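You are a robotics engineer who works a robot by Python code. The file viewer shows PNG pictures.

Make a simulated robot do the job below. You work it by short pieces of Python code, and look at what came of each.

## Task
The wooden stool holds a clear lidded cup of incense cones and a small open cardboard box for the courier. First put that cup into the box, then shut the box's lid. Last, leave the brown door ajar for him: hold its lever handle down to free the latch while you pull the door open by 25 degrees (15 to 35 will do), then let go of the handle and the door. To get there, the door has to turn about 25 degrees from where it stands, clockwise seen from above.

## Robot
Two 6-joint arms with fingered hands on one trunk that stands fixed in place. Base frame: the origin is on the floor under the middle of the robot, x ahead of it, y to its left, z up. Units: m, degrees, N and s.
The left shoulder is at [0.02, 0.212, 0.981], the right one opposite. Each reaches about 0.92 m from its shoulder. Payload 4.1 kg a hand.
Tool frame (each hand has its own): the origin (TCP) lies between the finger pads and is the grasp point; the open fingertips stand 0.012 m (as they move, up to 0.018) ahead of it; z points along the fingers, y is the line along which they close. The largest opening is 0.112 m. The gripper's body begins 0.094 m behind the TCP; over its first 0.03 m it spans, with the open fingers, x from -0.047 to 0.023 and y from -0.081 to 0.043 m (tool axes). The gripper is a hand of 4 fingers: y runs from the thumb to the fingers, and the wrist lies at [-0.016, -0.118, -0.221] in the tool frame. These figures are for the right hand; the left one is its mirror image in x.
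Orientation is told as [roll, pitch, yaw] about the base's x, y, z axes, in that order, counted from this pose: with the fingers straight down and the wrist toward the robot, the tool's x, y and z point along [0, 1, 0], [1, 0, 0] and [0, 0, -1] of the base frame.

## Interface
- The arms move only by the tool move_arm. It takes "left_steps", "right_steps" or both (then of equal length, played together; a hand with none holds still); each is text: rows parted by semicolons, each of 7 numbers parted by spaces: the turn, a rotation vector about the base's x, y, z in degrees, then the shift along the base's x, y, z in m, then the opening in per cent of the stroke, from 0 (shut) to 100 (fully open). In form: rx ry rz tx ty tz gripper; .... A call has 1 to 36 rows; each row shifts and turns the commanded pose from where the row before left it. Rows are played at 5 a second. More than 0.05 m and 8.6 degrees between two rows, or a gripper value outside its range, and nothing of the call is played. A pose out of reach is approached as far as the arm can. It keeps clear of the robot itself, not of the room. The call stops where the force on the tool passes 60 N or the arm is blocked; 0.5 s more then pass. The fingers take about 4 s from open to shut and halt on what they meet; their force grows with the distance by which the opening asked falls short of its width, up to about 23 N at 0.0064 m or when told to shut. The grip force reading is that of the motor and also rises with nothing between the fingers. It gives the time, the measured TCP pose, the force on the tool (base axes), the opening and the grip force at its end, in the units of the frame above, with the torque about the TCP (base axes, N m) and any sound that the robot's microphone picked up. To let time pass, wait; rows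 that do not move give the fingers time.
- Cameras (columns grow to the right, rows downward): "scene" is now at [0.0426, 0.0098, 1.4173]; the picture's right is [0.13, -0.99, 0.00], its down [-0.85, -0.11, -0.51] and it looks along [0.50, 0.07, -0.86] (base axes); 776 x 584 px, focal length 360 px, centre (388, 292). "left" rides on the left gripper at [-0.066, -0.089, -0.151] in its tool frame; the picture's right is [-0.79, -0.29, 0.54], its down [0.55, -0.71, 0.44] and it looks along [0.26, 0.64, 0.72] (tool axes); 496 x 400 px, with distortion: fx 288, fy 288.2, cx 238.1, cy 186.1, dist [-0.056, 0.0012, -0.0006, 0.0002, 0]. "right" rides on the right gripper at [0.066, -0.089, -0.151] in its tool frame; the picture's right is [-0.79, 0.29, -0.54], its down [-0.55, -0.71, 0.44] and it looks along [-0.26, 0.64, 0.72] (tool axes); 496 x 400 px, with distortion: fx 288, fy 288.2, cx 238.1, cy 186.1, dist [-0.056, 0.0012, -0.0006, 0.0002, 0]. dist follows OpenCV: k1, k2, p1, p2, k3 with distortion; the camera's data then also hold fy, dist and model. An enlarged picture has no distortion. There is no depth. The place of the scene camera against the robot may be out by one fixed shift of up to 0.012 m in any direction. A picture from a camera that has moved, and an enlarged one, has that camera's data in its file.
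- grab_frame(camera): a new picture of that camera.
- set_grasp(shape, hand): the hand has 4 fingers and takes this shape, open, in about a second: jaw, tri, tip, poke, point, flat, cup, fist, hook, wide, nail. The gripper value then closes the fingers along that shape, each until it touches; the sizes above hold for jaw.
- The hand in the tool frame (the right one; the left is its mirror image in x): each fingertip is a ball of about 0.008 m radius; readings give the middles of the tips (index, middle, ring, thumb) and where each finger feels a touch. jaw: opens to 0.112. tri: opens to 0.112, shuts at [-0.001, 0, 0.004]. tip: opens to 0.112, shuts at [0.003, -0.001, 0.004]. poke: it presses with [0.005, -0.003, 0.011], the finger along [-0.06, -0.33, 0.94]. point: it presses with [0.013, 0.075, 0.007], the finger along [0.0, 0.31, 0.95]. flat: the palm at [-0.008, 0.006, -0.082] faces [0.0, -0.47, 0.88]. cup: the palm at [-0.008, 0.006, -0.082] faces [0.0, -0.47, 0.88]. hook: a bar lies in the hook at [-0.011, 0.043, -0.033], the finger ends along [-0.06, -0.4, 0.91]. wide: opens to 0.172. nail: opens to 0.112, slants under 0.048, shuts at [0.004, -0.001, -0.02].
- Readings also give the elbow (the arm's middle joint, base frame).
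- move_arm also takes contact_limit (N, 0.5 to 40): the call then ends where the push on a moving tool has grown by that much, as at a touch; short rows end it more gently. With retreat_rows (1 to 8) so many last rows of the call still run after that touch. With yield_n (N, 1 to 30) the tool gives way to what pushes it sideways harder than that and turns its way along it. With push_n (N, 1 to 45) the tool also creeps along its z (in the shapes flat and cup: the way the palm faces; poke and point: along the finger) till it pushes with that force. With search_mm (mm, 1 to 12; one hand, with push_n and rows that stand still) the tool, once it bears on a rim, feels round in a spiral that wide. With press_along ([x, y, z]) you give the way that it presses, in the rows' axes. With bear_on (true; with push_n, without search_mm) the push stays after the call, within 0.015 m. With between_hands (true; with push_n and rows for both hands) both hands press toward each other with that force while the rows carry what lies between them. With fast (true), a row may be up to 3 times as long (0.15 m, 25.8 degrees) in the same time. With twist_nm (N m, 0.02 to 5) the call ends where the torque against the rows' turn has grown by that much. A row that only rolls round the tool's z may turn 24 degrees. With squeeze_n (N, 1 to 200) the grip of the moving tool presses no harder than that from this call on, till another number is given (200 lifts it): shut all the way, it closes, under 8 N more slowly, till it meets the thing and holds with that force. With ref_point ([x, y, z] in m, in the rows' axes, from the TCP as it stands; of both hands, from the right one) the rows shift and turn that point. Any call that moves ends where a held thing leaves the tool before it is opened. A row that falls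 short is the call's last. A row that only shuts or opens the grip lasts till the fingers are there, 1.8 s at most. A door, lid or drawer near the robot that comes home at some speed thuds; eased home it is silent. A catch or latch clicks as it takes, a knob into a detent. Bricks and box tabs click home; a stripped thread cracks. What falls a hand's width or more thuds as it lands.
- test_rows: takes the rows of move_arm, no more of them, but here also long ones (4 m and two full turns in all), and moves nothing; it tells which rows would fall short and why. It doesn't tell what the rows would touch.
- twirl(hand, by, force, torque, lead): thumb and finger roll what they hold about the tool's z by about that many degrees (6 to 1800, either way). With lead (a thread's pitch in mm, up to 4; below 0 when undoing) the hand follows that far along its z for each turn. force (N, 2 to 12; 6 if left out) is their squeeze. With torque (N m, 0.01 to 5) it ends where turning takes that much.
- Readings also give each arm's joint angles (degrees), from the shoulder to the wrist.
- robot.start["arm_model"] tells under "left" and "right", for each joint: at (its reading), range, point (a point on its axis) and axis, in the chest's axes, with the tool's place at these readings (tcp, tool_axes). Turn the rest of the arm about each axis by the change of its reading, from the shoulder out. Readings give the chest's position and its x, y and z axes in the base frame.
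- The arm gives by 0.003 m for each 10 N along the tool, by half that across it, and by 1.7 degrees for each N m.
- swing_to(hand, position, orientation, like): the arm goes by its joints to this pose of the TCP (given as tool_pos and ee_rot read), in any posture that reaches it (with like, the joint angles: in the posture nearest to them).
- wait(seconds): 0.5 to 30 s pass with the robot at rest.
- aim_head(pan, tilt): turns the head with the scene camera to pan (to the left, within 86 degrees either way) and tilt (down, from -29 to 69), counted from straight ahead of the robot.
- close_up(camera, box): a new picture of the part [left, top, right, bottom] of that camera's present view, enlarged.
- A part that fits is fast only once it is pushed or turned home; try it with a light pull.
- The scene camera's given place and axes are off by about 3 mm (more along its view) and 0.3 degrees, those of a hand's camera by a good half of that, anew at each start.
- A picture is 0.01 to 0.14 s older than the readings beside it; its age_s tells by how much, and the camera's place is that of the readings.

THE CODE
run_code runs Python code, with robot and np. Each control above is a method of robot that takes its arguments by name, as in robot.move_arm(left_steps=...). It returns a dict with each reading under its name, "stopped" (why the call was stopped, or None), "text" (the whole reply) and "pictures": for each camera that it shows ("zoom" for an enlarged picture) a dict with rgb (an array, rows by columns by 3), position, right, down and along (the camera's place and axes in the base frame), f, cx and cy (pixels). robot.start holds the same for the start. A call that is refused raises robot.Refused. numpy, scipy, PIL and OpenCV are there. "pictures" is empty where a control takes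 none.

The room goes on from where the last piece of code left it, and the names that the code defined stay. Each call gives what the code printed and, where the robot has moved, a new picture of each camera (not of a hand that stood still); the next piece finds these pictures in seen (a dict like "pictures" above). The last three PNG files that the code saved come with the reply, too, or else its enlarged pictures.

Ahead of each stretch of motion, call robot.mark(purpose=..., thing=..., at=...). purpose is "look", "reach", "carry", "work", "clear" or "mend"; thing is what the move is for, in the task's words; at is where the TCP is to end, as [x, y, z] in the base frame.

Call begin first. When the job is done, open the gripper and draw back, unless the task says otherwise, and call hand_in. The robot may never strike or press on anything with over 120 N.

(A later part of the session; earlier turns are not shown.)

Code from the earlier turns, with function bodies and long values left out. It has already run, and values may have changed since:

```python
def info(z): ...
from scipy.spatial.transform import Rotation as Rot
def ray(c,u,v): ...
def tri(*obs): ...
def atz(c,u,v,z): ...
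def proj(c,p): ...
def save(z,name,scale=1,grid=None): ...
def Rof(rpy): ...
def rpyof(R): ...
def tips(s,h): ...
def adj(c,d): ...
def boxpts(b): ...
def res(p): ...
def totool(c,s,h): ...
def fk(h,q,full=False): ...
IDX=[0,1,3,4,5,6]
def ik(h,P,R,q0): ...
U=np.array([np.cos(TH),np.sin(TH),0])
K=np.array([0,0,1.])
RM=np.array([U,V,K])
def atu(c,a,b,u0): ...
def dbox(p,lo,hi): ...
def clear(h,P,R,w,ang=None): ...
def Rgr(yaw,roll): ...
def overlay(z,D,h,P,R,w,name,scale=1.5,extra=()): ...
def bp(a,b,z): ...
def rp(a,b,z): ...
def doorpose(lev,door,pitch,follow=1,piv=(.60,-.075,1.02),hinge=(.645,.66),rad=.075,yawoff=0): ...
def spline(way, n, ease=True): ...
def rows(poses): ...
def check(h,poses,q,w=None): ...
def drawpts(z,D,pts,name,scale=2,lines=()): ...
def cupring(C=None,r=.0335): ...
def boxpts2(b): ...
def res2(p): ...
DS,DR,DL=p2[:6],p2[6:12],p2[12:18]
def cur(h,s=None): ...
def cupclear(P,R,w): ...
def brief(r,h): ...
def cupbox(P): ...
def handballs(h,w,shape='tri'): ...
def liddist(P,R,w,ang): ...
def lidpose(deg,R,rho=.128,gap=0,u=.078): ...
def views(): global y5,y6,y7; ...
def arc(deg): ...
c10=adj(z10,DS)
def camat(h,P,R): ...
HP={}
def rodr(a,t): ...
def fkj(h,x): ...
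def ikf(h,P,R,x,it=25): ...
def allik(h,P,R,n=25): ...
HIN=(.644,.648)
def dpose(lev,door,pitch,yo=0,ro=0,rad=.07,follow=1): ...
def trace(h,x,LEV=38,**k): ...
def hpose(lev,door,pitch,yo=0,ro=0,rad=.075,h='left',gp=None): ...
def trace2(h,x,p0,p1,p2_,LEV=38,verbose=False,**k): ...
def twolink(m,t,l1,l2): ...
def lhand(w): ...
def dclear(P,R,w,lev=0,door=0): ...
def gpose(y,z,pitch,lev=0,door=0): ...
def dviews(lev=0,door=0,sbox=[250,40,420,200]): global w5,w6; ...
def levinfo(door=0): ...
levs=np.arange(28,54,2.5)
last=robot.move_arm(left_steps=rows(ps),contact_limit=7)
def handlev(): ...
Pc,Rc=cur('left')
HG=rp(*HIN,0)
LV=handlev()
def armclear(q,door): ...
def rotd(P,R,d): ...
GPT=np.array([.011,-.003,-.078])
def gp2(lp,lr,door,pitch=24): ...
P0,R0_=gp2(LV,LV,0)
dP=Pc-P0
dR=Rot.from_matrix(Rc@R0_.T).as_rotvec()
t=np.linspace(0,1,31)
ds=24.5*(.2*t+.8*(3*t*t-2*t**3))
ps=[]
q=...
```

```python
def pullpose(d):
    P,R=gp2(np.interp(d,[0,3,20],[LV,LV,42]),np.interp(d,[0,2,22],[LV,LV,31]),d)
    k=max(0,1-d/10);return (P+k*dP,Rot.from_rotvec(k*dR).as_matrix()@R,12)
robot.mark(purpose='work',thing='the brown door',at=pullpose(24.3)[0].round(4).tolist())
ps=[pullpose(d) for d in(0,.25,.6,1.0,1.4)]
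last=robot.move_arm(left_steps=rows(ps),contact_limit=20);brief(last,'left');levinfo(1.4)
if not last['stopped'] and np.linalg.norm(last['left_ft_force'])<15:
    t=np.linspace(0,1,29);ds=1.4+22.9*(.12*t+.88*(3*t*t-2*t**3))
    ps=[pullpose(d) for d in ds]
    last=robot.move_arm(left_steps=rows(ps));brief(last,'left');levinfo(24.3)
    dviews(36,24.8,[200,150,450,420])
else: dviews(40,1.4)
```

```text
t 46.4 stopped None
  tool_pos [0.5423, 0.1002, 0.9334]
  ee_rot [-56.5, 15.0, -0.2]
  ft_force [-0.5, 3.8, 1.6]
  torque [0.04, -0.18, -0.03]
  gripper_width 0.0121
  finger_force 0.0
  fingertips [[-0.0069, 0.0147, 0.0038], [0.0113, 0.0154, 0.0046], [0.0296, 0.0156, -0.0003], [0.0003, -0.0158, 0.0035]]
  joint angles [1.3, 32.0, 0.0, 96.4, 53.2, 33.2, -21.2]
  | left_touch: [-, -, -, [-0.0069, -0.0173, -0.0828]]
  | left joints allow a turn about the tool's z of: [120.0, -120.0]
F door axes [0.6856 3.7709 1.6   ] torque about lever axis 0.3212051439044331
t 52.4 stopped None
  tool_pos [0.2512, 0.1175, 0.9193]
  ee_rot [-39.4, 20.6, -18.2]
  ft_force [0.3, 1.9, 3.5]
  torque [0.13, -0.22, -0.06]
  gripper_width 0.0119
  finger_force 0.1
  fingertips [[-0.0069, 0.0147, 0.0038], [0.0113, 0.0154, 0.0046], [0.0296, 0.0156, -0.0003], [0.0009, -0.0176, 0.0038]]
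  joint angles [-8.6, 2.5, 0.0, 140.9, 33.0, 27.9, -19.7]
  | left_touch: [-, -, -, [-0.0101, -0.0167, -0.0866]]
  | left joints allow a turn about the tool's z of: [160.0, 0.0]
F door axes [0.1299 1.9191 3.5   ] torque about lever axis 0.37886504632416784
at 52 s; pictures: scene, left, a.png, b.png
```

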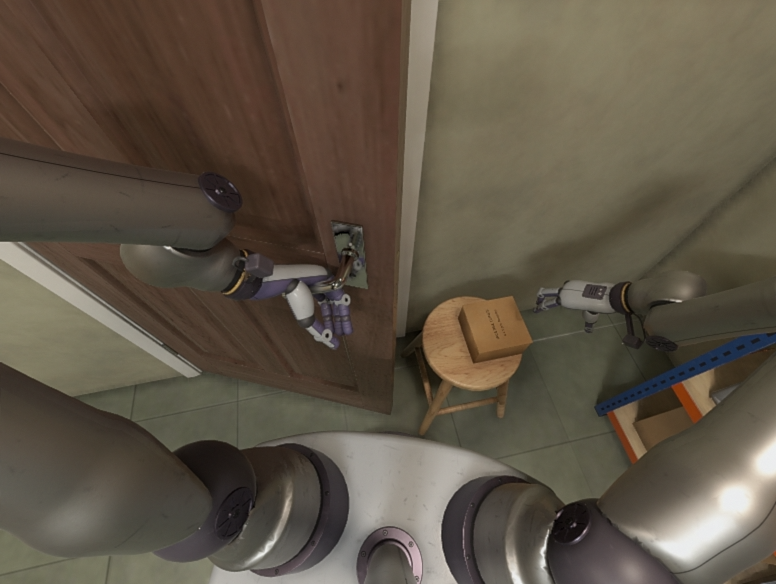

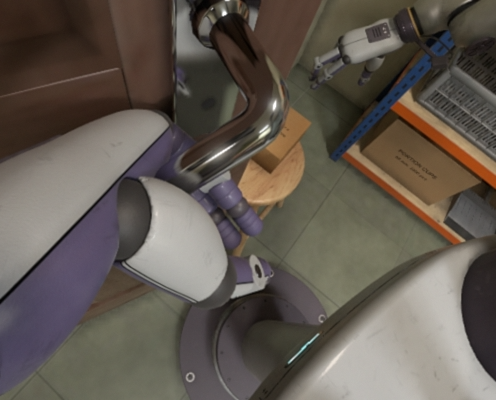

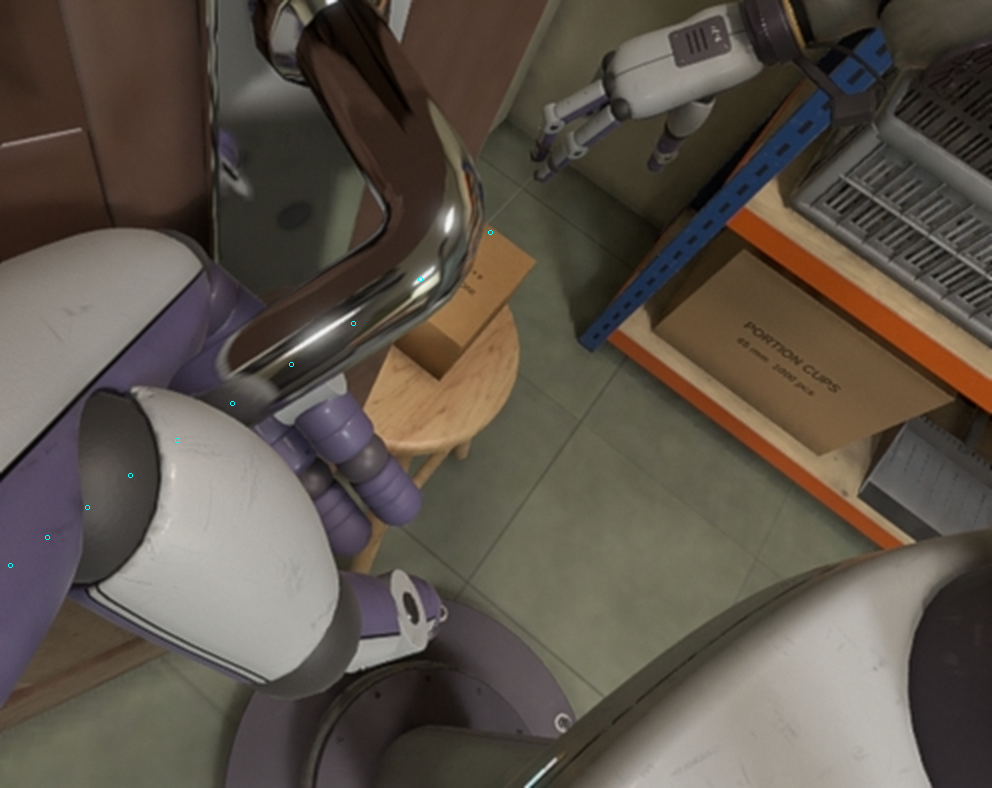

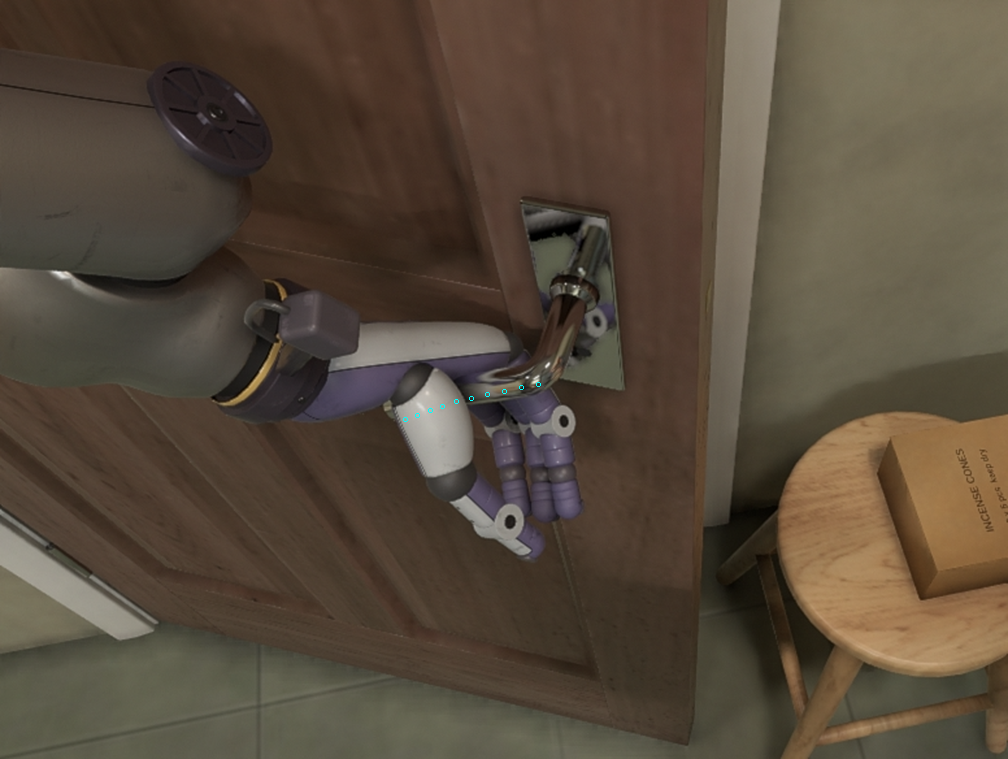

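```python
def doorangle(c,u,v,z,ref):
    p_=atz(c,u,v,z);a=(ref-HG)[:2];b=(p_-HG)[:2]
    return round(-np.degrees(np.arctan2(a[0]*b[1]-a[1]*b[0],a@b)),2),round(np.linalg.norm(b)-np.linalg.norm(a),4)
c6=adj(w6,DS);CORNER=atz(c10,594/1.3,458/1.3,.008)
print(doorangle(c6,689/1.3,745/1.3,.008,CORNER),doorangle(c6,609/1.3,214/1.3,HP['plate TR'][2],HP['plate TR']),doorangle(c6,624/1.3,389/1.3,HP['plate BR'][2],HP['plate BR']),doorangle(c6,499/1.3,290/1.3,HP['panel corner'][2],HP['panel corner']))
DA=24.8
Pc2,Rc2=ps[-1][:2]
t=np.linspace(0,1,13);t=.5*t+.5*(3*t*t-2*t**3)
up=[(*gp2(42*(1-s),31*(1-s),24.3,24+2*s),12+18*s) for s in t]
kout=[(-.06,.05,24,.006),(-.045,.07,21,.019),(-.03,.088,18,.027),(-.015,.102,15,.032),(.004,.112,13,.038),(.035,.112,13,.050),(.07,.112,15,.085)]
out=spline([up[-1]]+[(*gpose(y,z,pt,0,DA),w/.00112) for z,w,pt,y in kout],24,ease=False)
q=last['left_joint angles']
for P,R,gg in up[::2]+out[1:]:
    q,e=ik('left',P,R,q);print(P.round(3),round(gg),q.round(),round(e,1),armclear(q,DA).min(),dclear(P,R,gg*.00112,0,DA))
print(robot.test_rows(left_steps=rows(up+out[1:]))['text'])
```

```text
(np.float64(24.59), np.float64(-0.0007)) (np.float64(24.14), np.float64(0.0017)) (np.float64(24.36), np.float64(-0.0002)) (np.float64(24.29), np.float64(-0.0009))
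[0.25  0.117 0.92 ] 12 [ -9.   2.   0. 141.  33.  28. -20.] 0.0 0.024 [ 0.0061  0.0391 -0.0011]
[0.251 0.126 0.922] 14 [-12.   0.   0. 142.  24.  27.  -9.] 0.0 0.037 [ 0.0062  0.036  -0.0067]
[0.251 0.137 0.926] 17 [-17.  -2.   0. 144.   9.  27.   8.] 0.0 0.048 [ 0.0063  0.0312 -0.0139]
[0.252 0.15  0.933] 21 [-21.  -4.   0. 145.  -5.  30.  24.] 0.0 0.046 [ 0.0064  0.0257 -0.0137]
[0.253 0.161 0.941] 25 [-26.  -6.   0. 145. -16.  34.  36.] 0.0 0.045 [ 0.0065  0.0188 -0.0078]
[0.253 0.169 0.949] 28 [-29.  -6.   0. 145. -23.  40.  43.] 0.0 0.044 [ 0.0066  0.0132 -0.0028]
[0.253 0.174 0.955] 30 [-32.  -6.   0. 144. -26.  44.  47.] 0.0 0.043 [0.0066 0.0117 0.001 ]
[0.252 0.176 0.962] 35 [-33.  -8.   0. 143. -26.  45.  47.] 0.0 0.047 [0.0078 0.0103 0.0072]
[0.25  0.177 0.968] 40 [-33.  -9.   0. 143. -25.  46.  47.] 0.0 0.051 [0.0076 0.009  0.0137]
[0.249 0.177 0.975] 45 [-34. -10.   0. 143. -26.  47.  47.] 0.0 0.056 [0.0074 0.0081 0.0201]
[0.247 0.178 0.981] 51 [-35. -11.   0. 143. -26.  48.  48.] 0.0 0.062 [0.0074 0.0074 0.0268]
[0.246 0.179 0.986] 57 [-36. -13.   0. 143. -26.  49.  48.] 0.0 0.068 [0.0074 0.0073 0.0334]
[0.245 0.179 0.992] 63 [-37. -14.   0. 143. -27.  50.  49.] 0.0 0.073 [0.007  0.0081 0.0395]
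[0.245 0.18  0.998] 70 [-38. -15.   0. 143. -27.  51.  50.] 0.0 0.079 [0.0065 0.0094 0.0452]
[0.244 0.181 1.003] 76 [-39. -16.   0. 142. -28.  51.  50.] 0.0 0.084 [0.0061 0.0082 0.0506]
[0.244 0.181 1.009] 81 [-40. -18.   0. 142. -28.  52.  51.] 0.0 0.089 [0.0058 0.0072 0.0558]
[0.244 0.182 1.014] 87 [-41. -19.   0. 142. -29.  52.  52.] 0.0 0.094 [0.0054 0.0071 0.0605]
[0.244 0.183 1.02 ] 91 [-42. -20.   0. 142. -30.  53.  53.] 0.0 0.099 [0.0054 0.0073 0.0653]
[0.244 0.183 1.026] 95 [-43. -21.   0. 142. -30.  54.  53.] 0.0 0.103 [0.0058 0.0079 0.0705]
[0.244 0.184 1.033] 99 [-44. -21.   0. 141. -30.  55.  54.] 0.0 0.107 [0.0066 0.0085 0.0759]
[0.243 0.185 1.04 ] 100 [-45. -22.   0. 140. -30.  57.  54.] 0.0 0.109 [0.0073 0.0091 0.0809]
[0.242 0.186 1.049] 100 [-46. -22.   0. 138. -30.  59.  53.] 0.0 0.11 [0.0082 0.0088 0.0862]
[0.241 0.187 1.057] 100 [-47. -23.   0. 137. -29.  61.  53.] 0.0 0.111 [0.0094 0.0107 0.0921]
[0.24  0.188 1.066] 100 [-48. -23.   0. 135. -29.  63.  53.] 0.0 0.113 [0.0108 0.0148 0.0983]
[0.238 0.189 1.074] 100 [-49. -23.   0. 134. -28.  65.  52.] 0.0 0.114 [0.0126 0.0199 0.1042]
[0.236 0.19  1.082] 100 [-49. -23.   0. 132. -28.  67.  52.] 0.0 0.116 [0.0148 0.0252 0.1104]
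[0.233 0.191 1.089] 100 [-50. -24.   0. 131. -27.  69.  52.] 0.0 0.118 [0.0177 0.0306 0.117 ]
[0.229 0.192 1.096] 100 [-51. -24.   0. 129. -27.  71.  52.] 0.0 0.12 [0.0211 0.0361 0.1242]
[0.225 0.193 1.103] 100 [-52. -24.   0. 128. -26.  73.  53.] 0.0 0.123 [0.025  0.0417 0.1317]
[0.221 0.193 1.109] 100 [-54. -24.   0. 127. -26.  75.  53.] 0.0 0.126 [0.0294 0.0473 0.1395]
[0.216 0.194 1.115] 100 [-55. -24.   0. 125. -25.  78.  53.] 0.0 0.128 [0.0341 0.0529 0.1474]
every row is in reach
left fingertips at the last pose, as now bent (base frame): [[0.228, 0.184, 1.107], [0.229, 0.202, 1.104], [0.232, 0.221, 1.107], [0.198, 0.195, 1.115]]
at 52 s; pictures: scene
```

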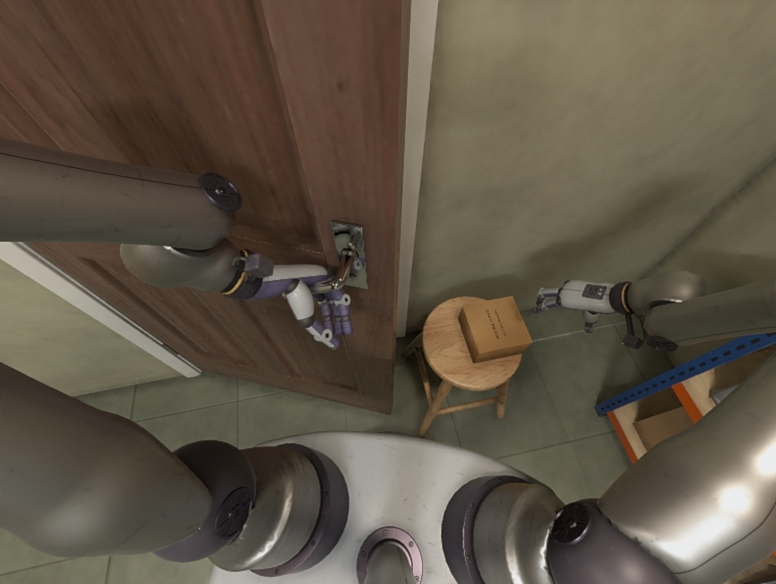

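```python
robot.mark(purpose='clear',thing="the door's lever handle",at=out[-1][0].round(4).tolist())
up=[(*gp2(42*(1-s),31*(1-s),24.3+.2*s,24+2*s),12+18*s) for s in t]
ps=up+out[1:3]
last=robot.move_arm(left_steps=rows(ps));brief(last,'left');levinfo(24.3);print(ps[-1][0])
dviews(0,24.8,[200,150,450,420])
```

```text
t 55.5 stopped None
  tool_pos [0.2499, 0.176, 0.9665]
  ee_rot [-6.0, 25.3, -5.1]
  ft_force [-0.2, 0.3, -0.8]
  torque [-0.04, 0.03, 0.03]
  gripper_width 0.0438
  finger_force 0.0
  fingertips [[-0.0089, 0.0304, 0.0052], [0.0116, 0.0297, 0.0042], [0.0311, 0.0302, -0.0001], [-0.0001, -0.0305, 0.0035]]
  joint angles [-33.0, -8.4, 0.0, 143.0, -25.3, 46.2, 46.8]
  | left joints allow a turn about the tool's z of: [200.0, -140.0]
  | heard: thud
F door axes [-0.2259  0.281  -0.8   ] torque about lever axis -0.07659558739526112
[0.2502 0.1766 0.9684]
at 56 s; pictures: scene, left, a.png, b.png
```

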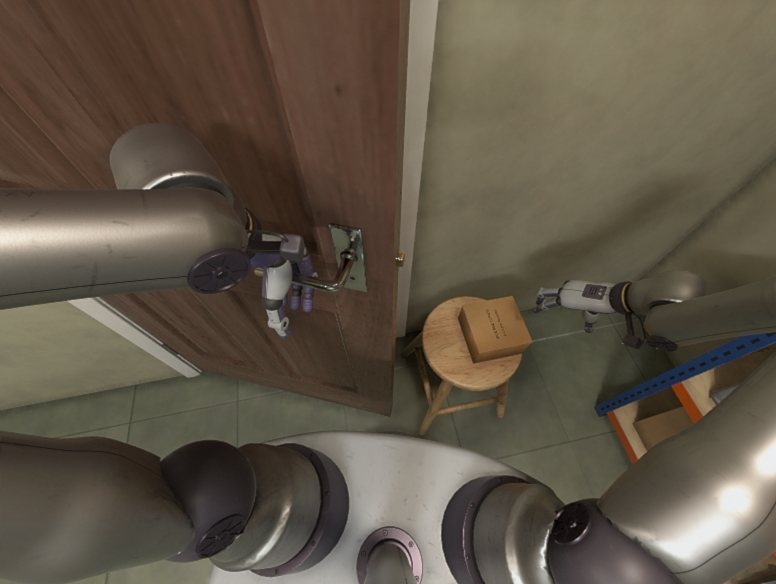

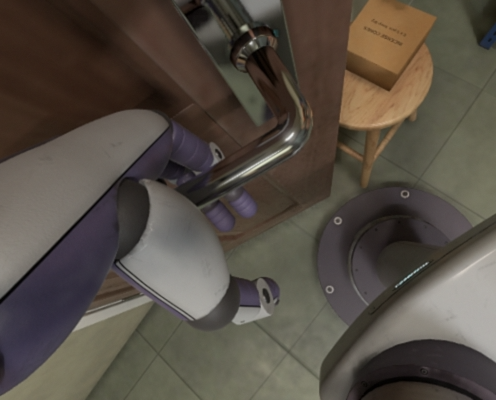

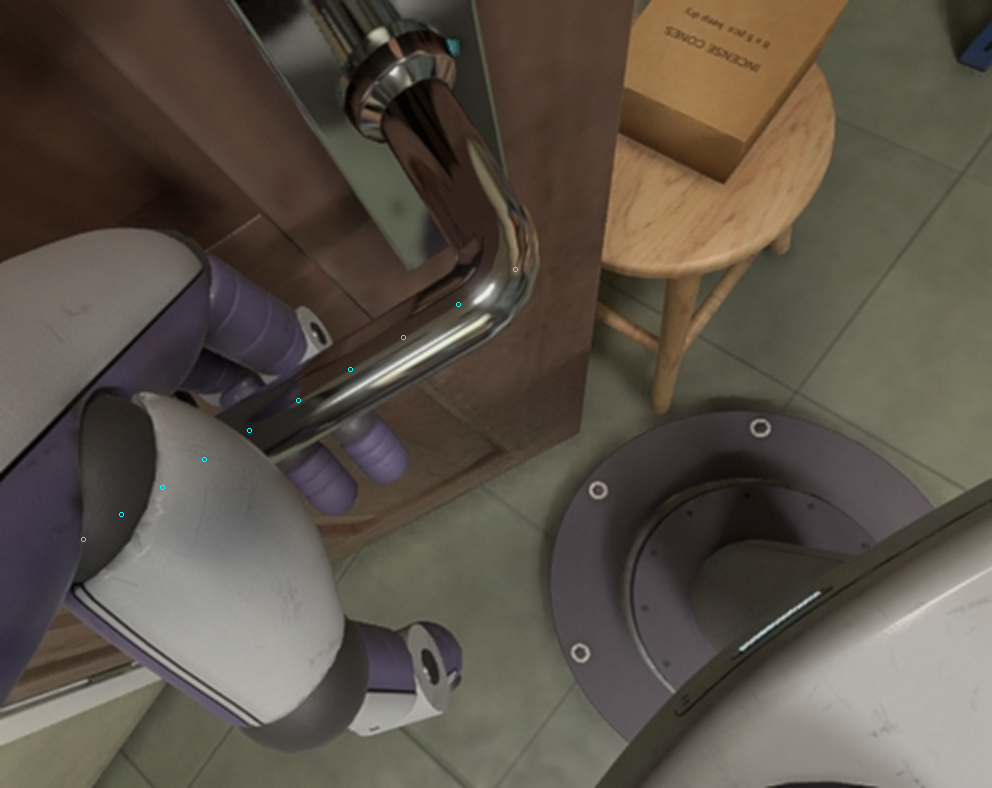

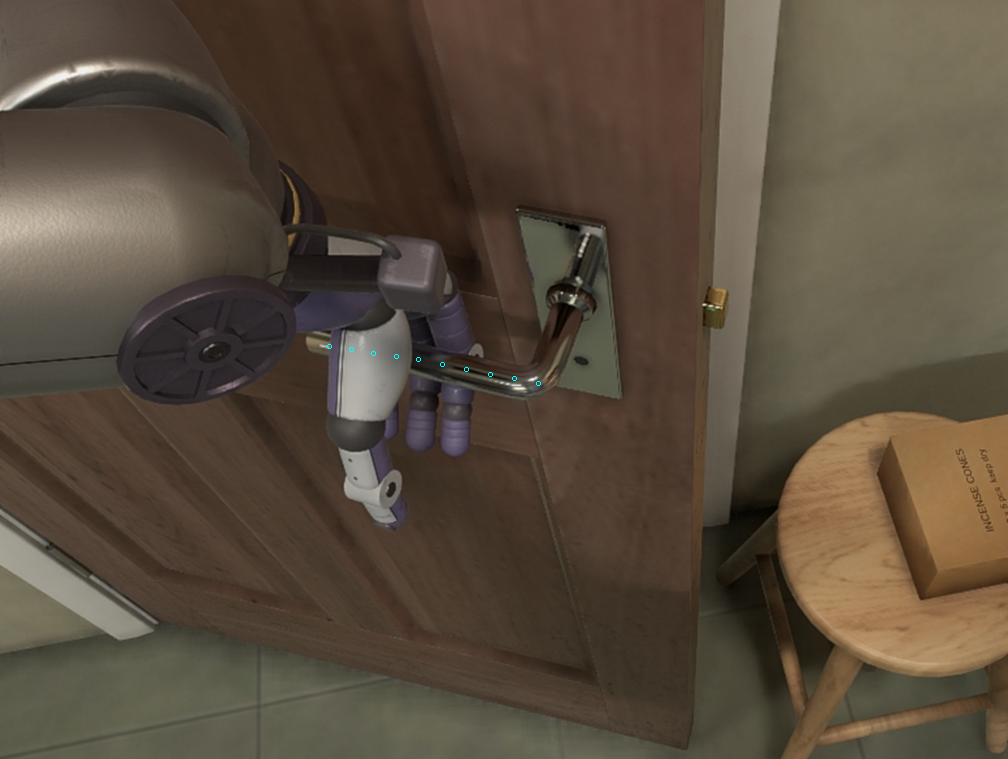

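```python
c6=adj(w6,DS);print(doorangle(c6,687/1.3,749/1.3,.008,CORNER),doorangle(c6,621/1.3,398/1.3,HP['plate BR'][2],HP['plate BR']))
DA=24.95;Pc,Rc=cur('left')
kout=[(-.045,.07,21,.019),(-.03,.088,18,.027),(-.015,.102,15,.032),(.004,.112,13,.038),(.035,.112,13,.050)]
wout=[(Pc,Rc,40)]+[(*gpose(y,z,pt,0,DA),w/.00112) for z,w,pt,y in kout]
o1=spline(wout[:-1],13,ease=False)
PF=np.array([.185,.245,1.14]);RF=Rof([-10,16,-14])
o2=spline([wout[-2],wout[-1],(PF,RF,100)],9)
out=o1+o2[1:]
q=last['left_joint angles']
for P,R,gg in out:
    q,e=ik('left',P,R,q);print(P.round(3),round(gg),q.round(),round(e,1),armclear(q,DA).min(),dclear(P,R,gg*.00112,0,DA),fk('left',q,True)[2][[3,5]].round(2).tolist())
print(robot.test_rows(left_steps=rows(out))['text'])
```

```text
(np.float64(25.01), np.float64(-0.0022)) (np.float64(24.83), np.float64(-0.0004))
[0.25  0.176 0.966] 40 [-33.  -8.   0. 143. -25.  46.  47.] 0.0 0.048 [0.0062 0.0103 0.0108] [[0.0, 0.35, 1.33], [0.24, 0.22, 1.21]]
[0.248 0.177 0.972] 45 [-34. -10.   0. 143. -25.  47.  47.] 0.0 0.053 [0.0068 0.0086 0.0172] [[-0.0, 0.35, 1.33], [0.23, 0.22, 1.22]]
[0.246 0.178 0.977] 49 [-35. -11.   0. 143. -26.  48.  48.] 0.0 0.059 [0.0072 0.0077 0.0236] [[-0.01, 0.36, 1.32], [0.23, 0.22, 1.22]]
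[0.245 0.179 0.983] 54 [-36. -12.   0. 143. -26.  49.  48.] 0.0 0.064 [0.0074 0.0071 0.0297] [[-0.02, 0.36, 1.32], [0.22, 0.22, 1.23]]
[0.244 0.179 0.988] 60 [-37. -14.   0. 143. -26.  49.  49.] 0.0 0.07 [0.0073 0.0073 0.0355] [[-0.02, 0.37, 1.32], [0.22, 0.22, 1.23]]
[0.243 0.18  0.993] 65 [-38. -15.   0. 143. -27.  50.  49.] 0.0 0.075 [0.0069 0.0084 0.041 ] [[-0.03, 0.37, 1.32], [0.21, 0.22, 1.24]]
[0.243 0.181 0.999] 71 [-39. -16.   0. 143. -27.  51.  50.] 0.0 0.08 [0.0064 0.0096 0.0463] [[-0.03, 0.38, 1.31], [0.21, 0.22, 1.24]]
[0.242 0.181 1.004] 77 [-40. -17.   0. 143. -28.  51.  51.] 0.0 0.085 [0.006  0.008  0.0514] [[-0.04, 0.38, 1.31], [0.2, 0.22, 1.25]]
[0.242 0.182 1.009] 82 [-41. -18.   0. 143. -28.  52.  51.] 0.0 0.09 [0.0057 0.0071 0.0562] [[-0.04, 0.39, 1.31], [0.2, 0.23, 1.25]]
[0.243 0.182 1.014] 87 [-42. -19.   0. 143. -29.  53.  52.] 0.0 0.095 [0.0054 0.0071 0.0606] [[-0.05, 0.39, 1.3], [0.19, 0.23, 1.26]]
[0.243 0.183 1.02 ] 91 [-43. -20.   0. 142. -30.  53.  53.] 0.0 0.099 [0.0054 0.0073 0.0651] [[-0.05, 0.4, 1.3], [0.19, 0.23, 1.26]]
[0.242 0.184 1.026] 94 [-43. -21.   0. 142. -30.  54.  53.] 0.0 0.103 [0.0058 0.0077 0.0698] [[-0.05, 0.4, 1.3], [0.19, 0.23, 1.27]]
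[0.242 0.184 1.032] 97 [-44. -22.   0. 141. -30.  55.  53.] 0.0 0.106 [0.0063 0.0083 0.0748] [[-0.05, 0.4, 1.29], [0.18, 0.23, 1.27]]
[0.241 0.185 1.039] 100 [-45. -22.   0. 140. -30.  57.  54.] 0.0 0.109 [0.0071 0.0092 0.0799] [[-0.06, 0.41, 1.29], [0.18, 0.23, 1.28]]
[0.24  0.186 1.051] 100 [-47. -23.   0. 138. -29.  60.  53.] 0.0 0.11 [0.0083 0.0092 0.0876] [[-0.06, 0.41, 1.29], [0.18, 0.23, 1.29]]
[0.238 0.188 1.067] 100 [-48. -23.   0. 135. -28.  63.  53.] 0.0 0.113 [0.0108 0.0153 0.0986] [[-0.06, 0.41, 1.29], [0.18, 0.23, 1.31]]
[0.234 0.191 1.082] 100 [-49. -24.   0. 132. -28.  67.  52.] 0.0 0.117 [0.015  0.0253 0.1104] [[-0.06, 0.42, 1.28], [0.17, 0.24, 1.32]]
[0.228 0.197 1.097] 100 [-50. -25.   0. 129. -26.  71.  50.] 0.0 0.122 [0.0212 0.0377 0.1248] [[-0.06, 0.42, 1.28], [0.17, 0.25, 1.34]]
[0.22  0.206 1.111] 100 [-51. -26.   0. 126. -25.  75.  48.] 0.0 0.128 [0.0293 0.051  0.1411] [[-0.06, 0.43, 1.28], [0.16, 0.26, 1.35]]
[0.211 0.216 1.123] 100 [-50. -27.   0. 123. -23.  78.  44.] 0.0 0.134 [0.039  0.0633 0.1577] [[-0.07, 0.43, 1.27], [0.16, 0.27, 1.36]]
[0.201 0.227 1.132] 100 [-49. -29.   0. 121. -21.  81.  40.] 0.0 0.141 [0.0492 0.0738 0.1728] [[-0.08, 0.43, 1.27], [0.15, 0.29, 1.37]]
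[0.192 0.237 1.137] 100 [-48. -30.   0. 119. -19.  83.  37.] 0.0 0.146 [0.0589 0.0818 0.185 ] [[-0.08, 0.44, 1.26], [0.15, 0.3, 1.38]]
[0.185 0.245 1.14 ] 100 [-46. -31.   0. 118. -18.  85.  34.] 0.0 0.151 [0.0664 0.0872 0.1936] [[-0.09, 0.44, 1.26], [0.15, 0.31, 1.38]]
every row is in reach
left fingertips at the last pose, as now bent (base frame): [[0.209, 0.228, 1.129], [0.213, 0.247, 1.127], [0.22, 0.267, 1.127], [0.155, 0.251, 1.146]]
at 56 s; pictures: scene
```

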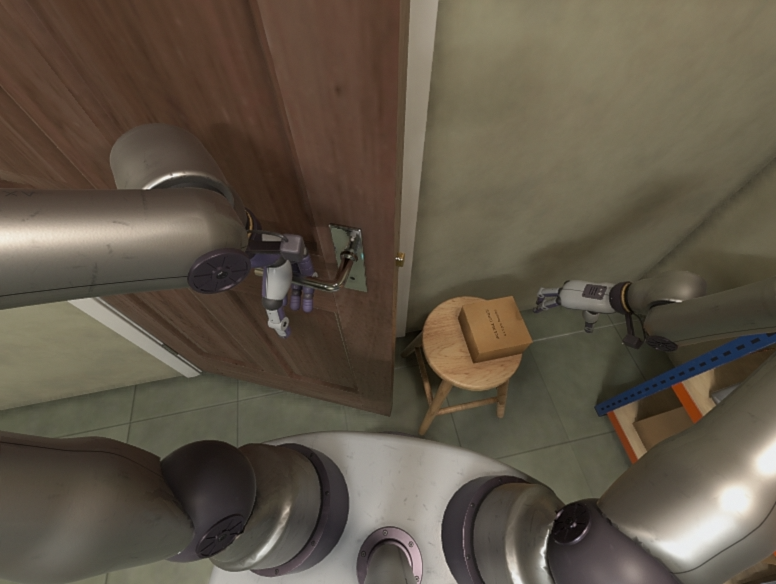

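```python
robot.mark(purpose='clear',thing="the door's lever handle",at=PF.tolist())
last=robot.move_arm(left_steps=rows(out));brief(last,'left')
dviews(0,24.9,[200,150,450,420])
r=robot.close_up(camera='right',box=[0,0,330,300]); y5=r['pictures']['zoom'];save(y5,'c.png',2)
```

```text
t 60.4 stopped None
  tool_pos [0.1841, 0.2422, 1.1394]
  ee_rot [-10.2, 15.5, -14.3]
  ft_force [0.2, -0.7, -1.4]
  torque [-0.03, -0.02, 0.01]
  gripper_width 0.1071
  finger_force 0.0
  fingertips [[-0.0125, 0.0635, 0.0036], [0.0109, 0.0642, 0.004], [0.034, 0.0639, 0.0008], [-0.0002, -0.065, 0.0016]]
  joint angles [-46.6, -31.1, 0.0, 118.0, -17.7, 84.4, 34.0]
  | left joints allow a turn about the tool's z of: [100.0, -70.0]
at 60 s; pictures: scene, left, a.png, b.png, c.png
```

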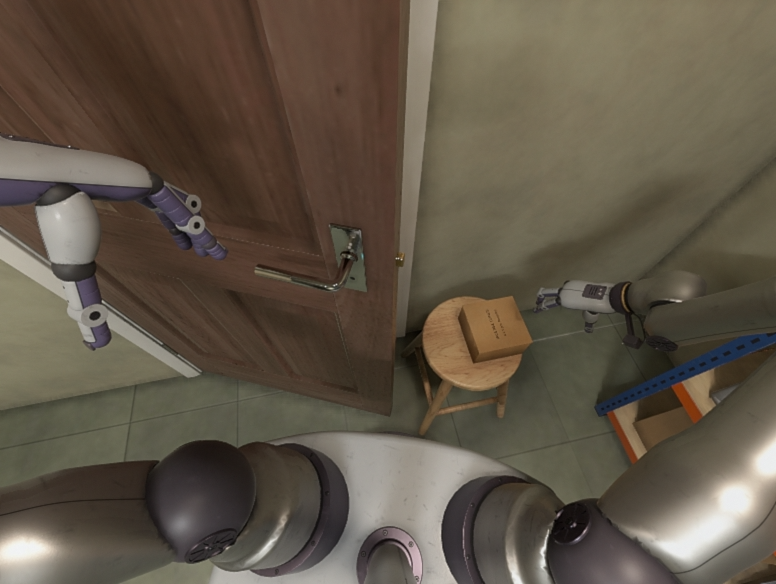

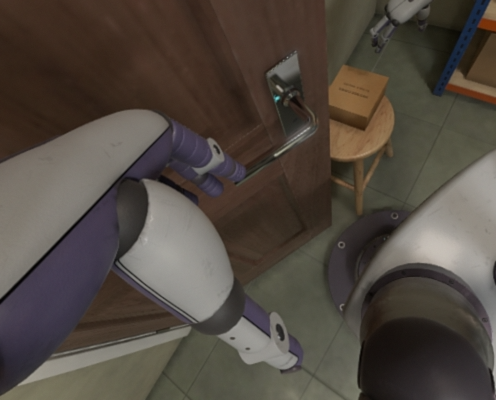

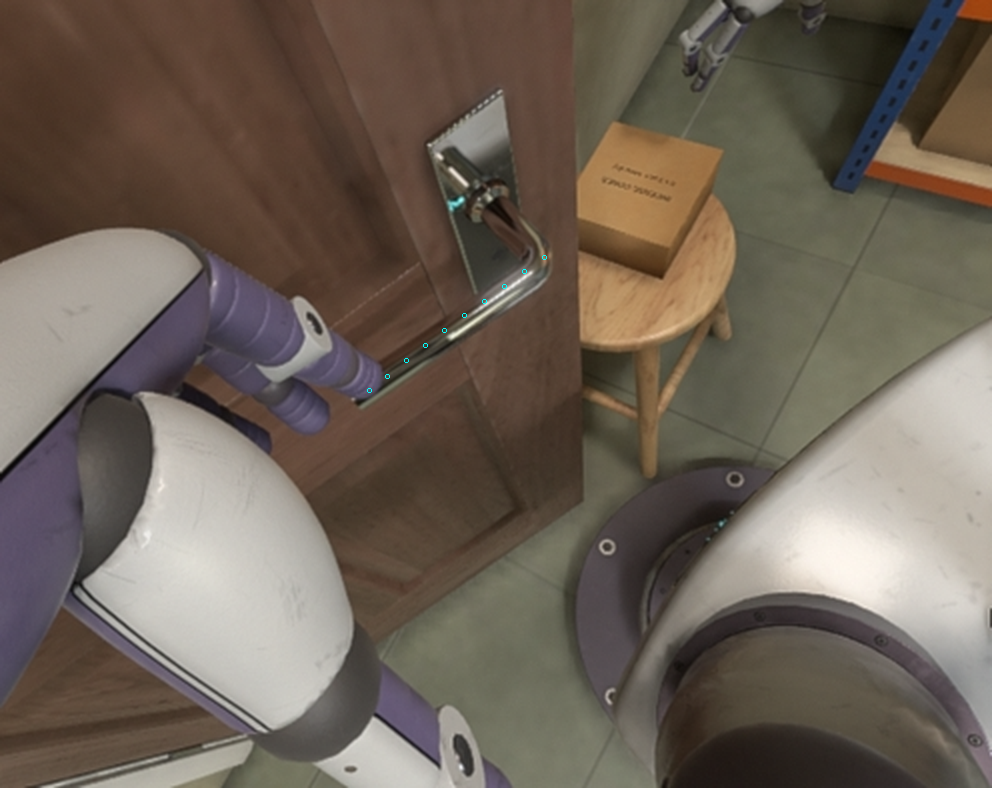

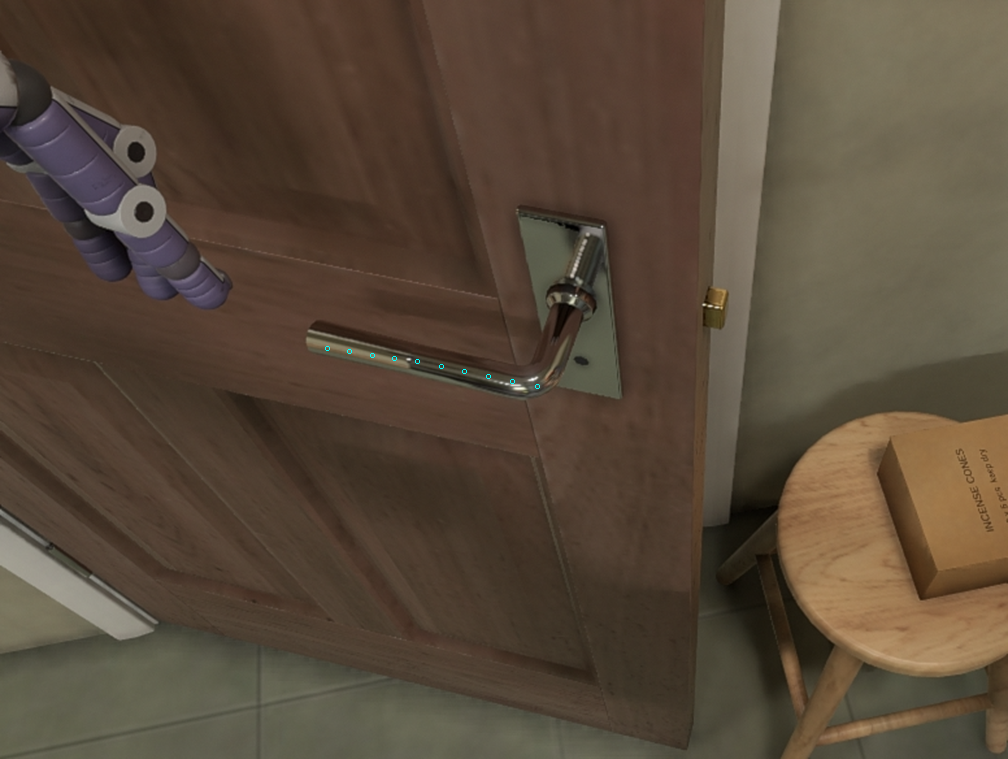

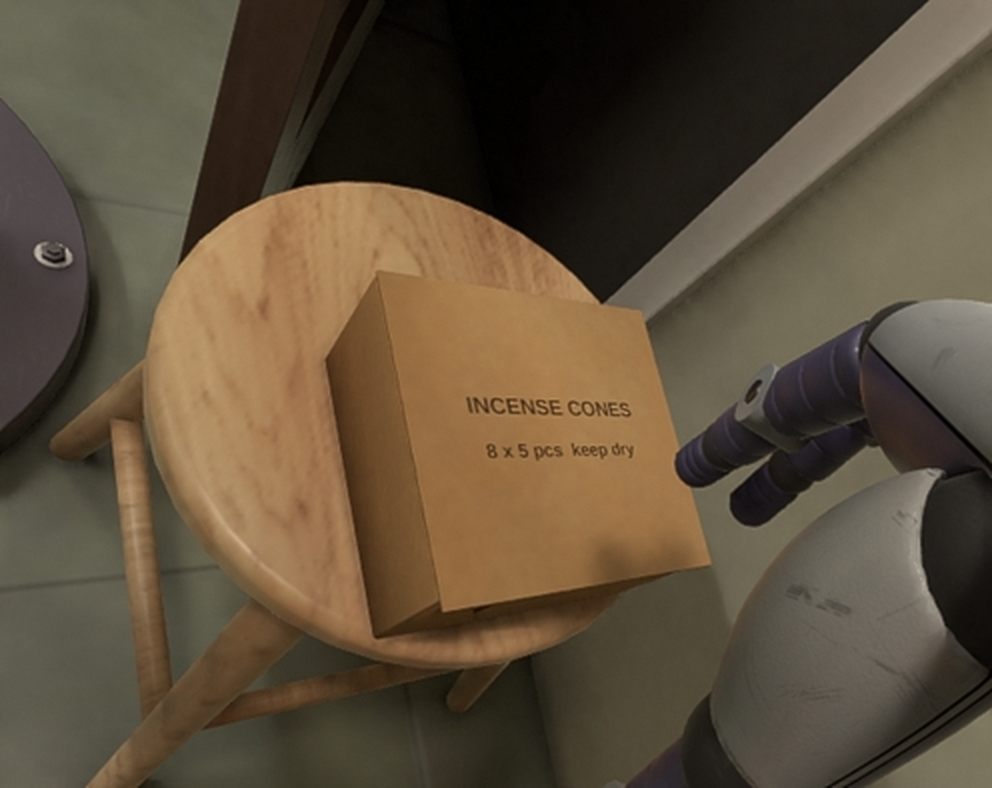

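Request:
hand_in()

```text
Handed in.
```

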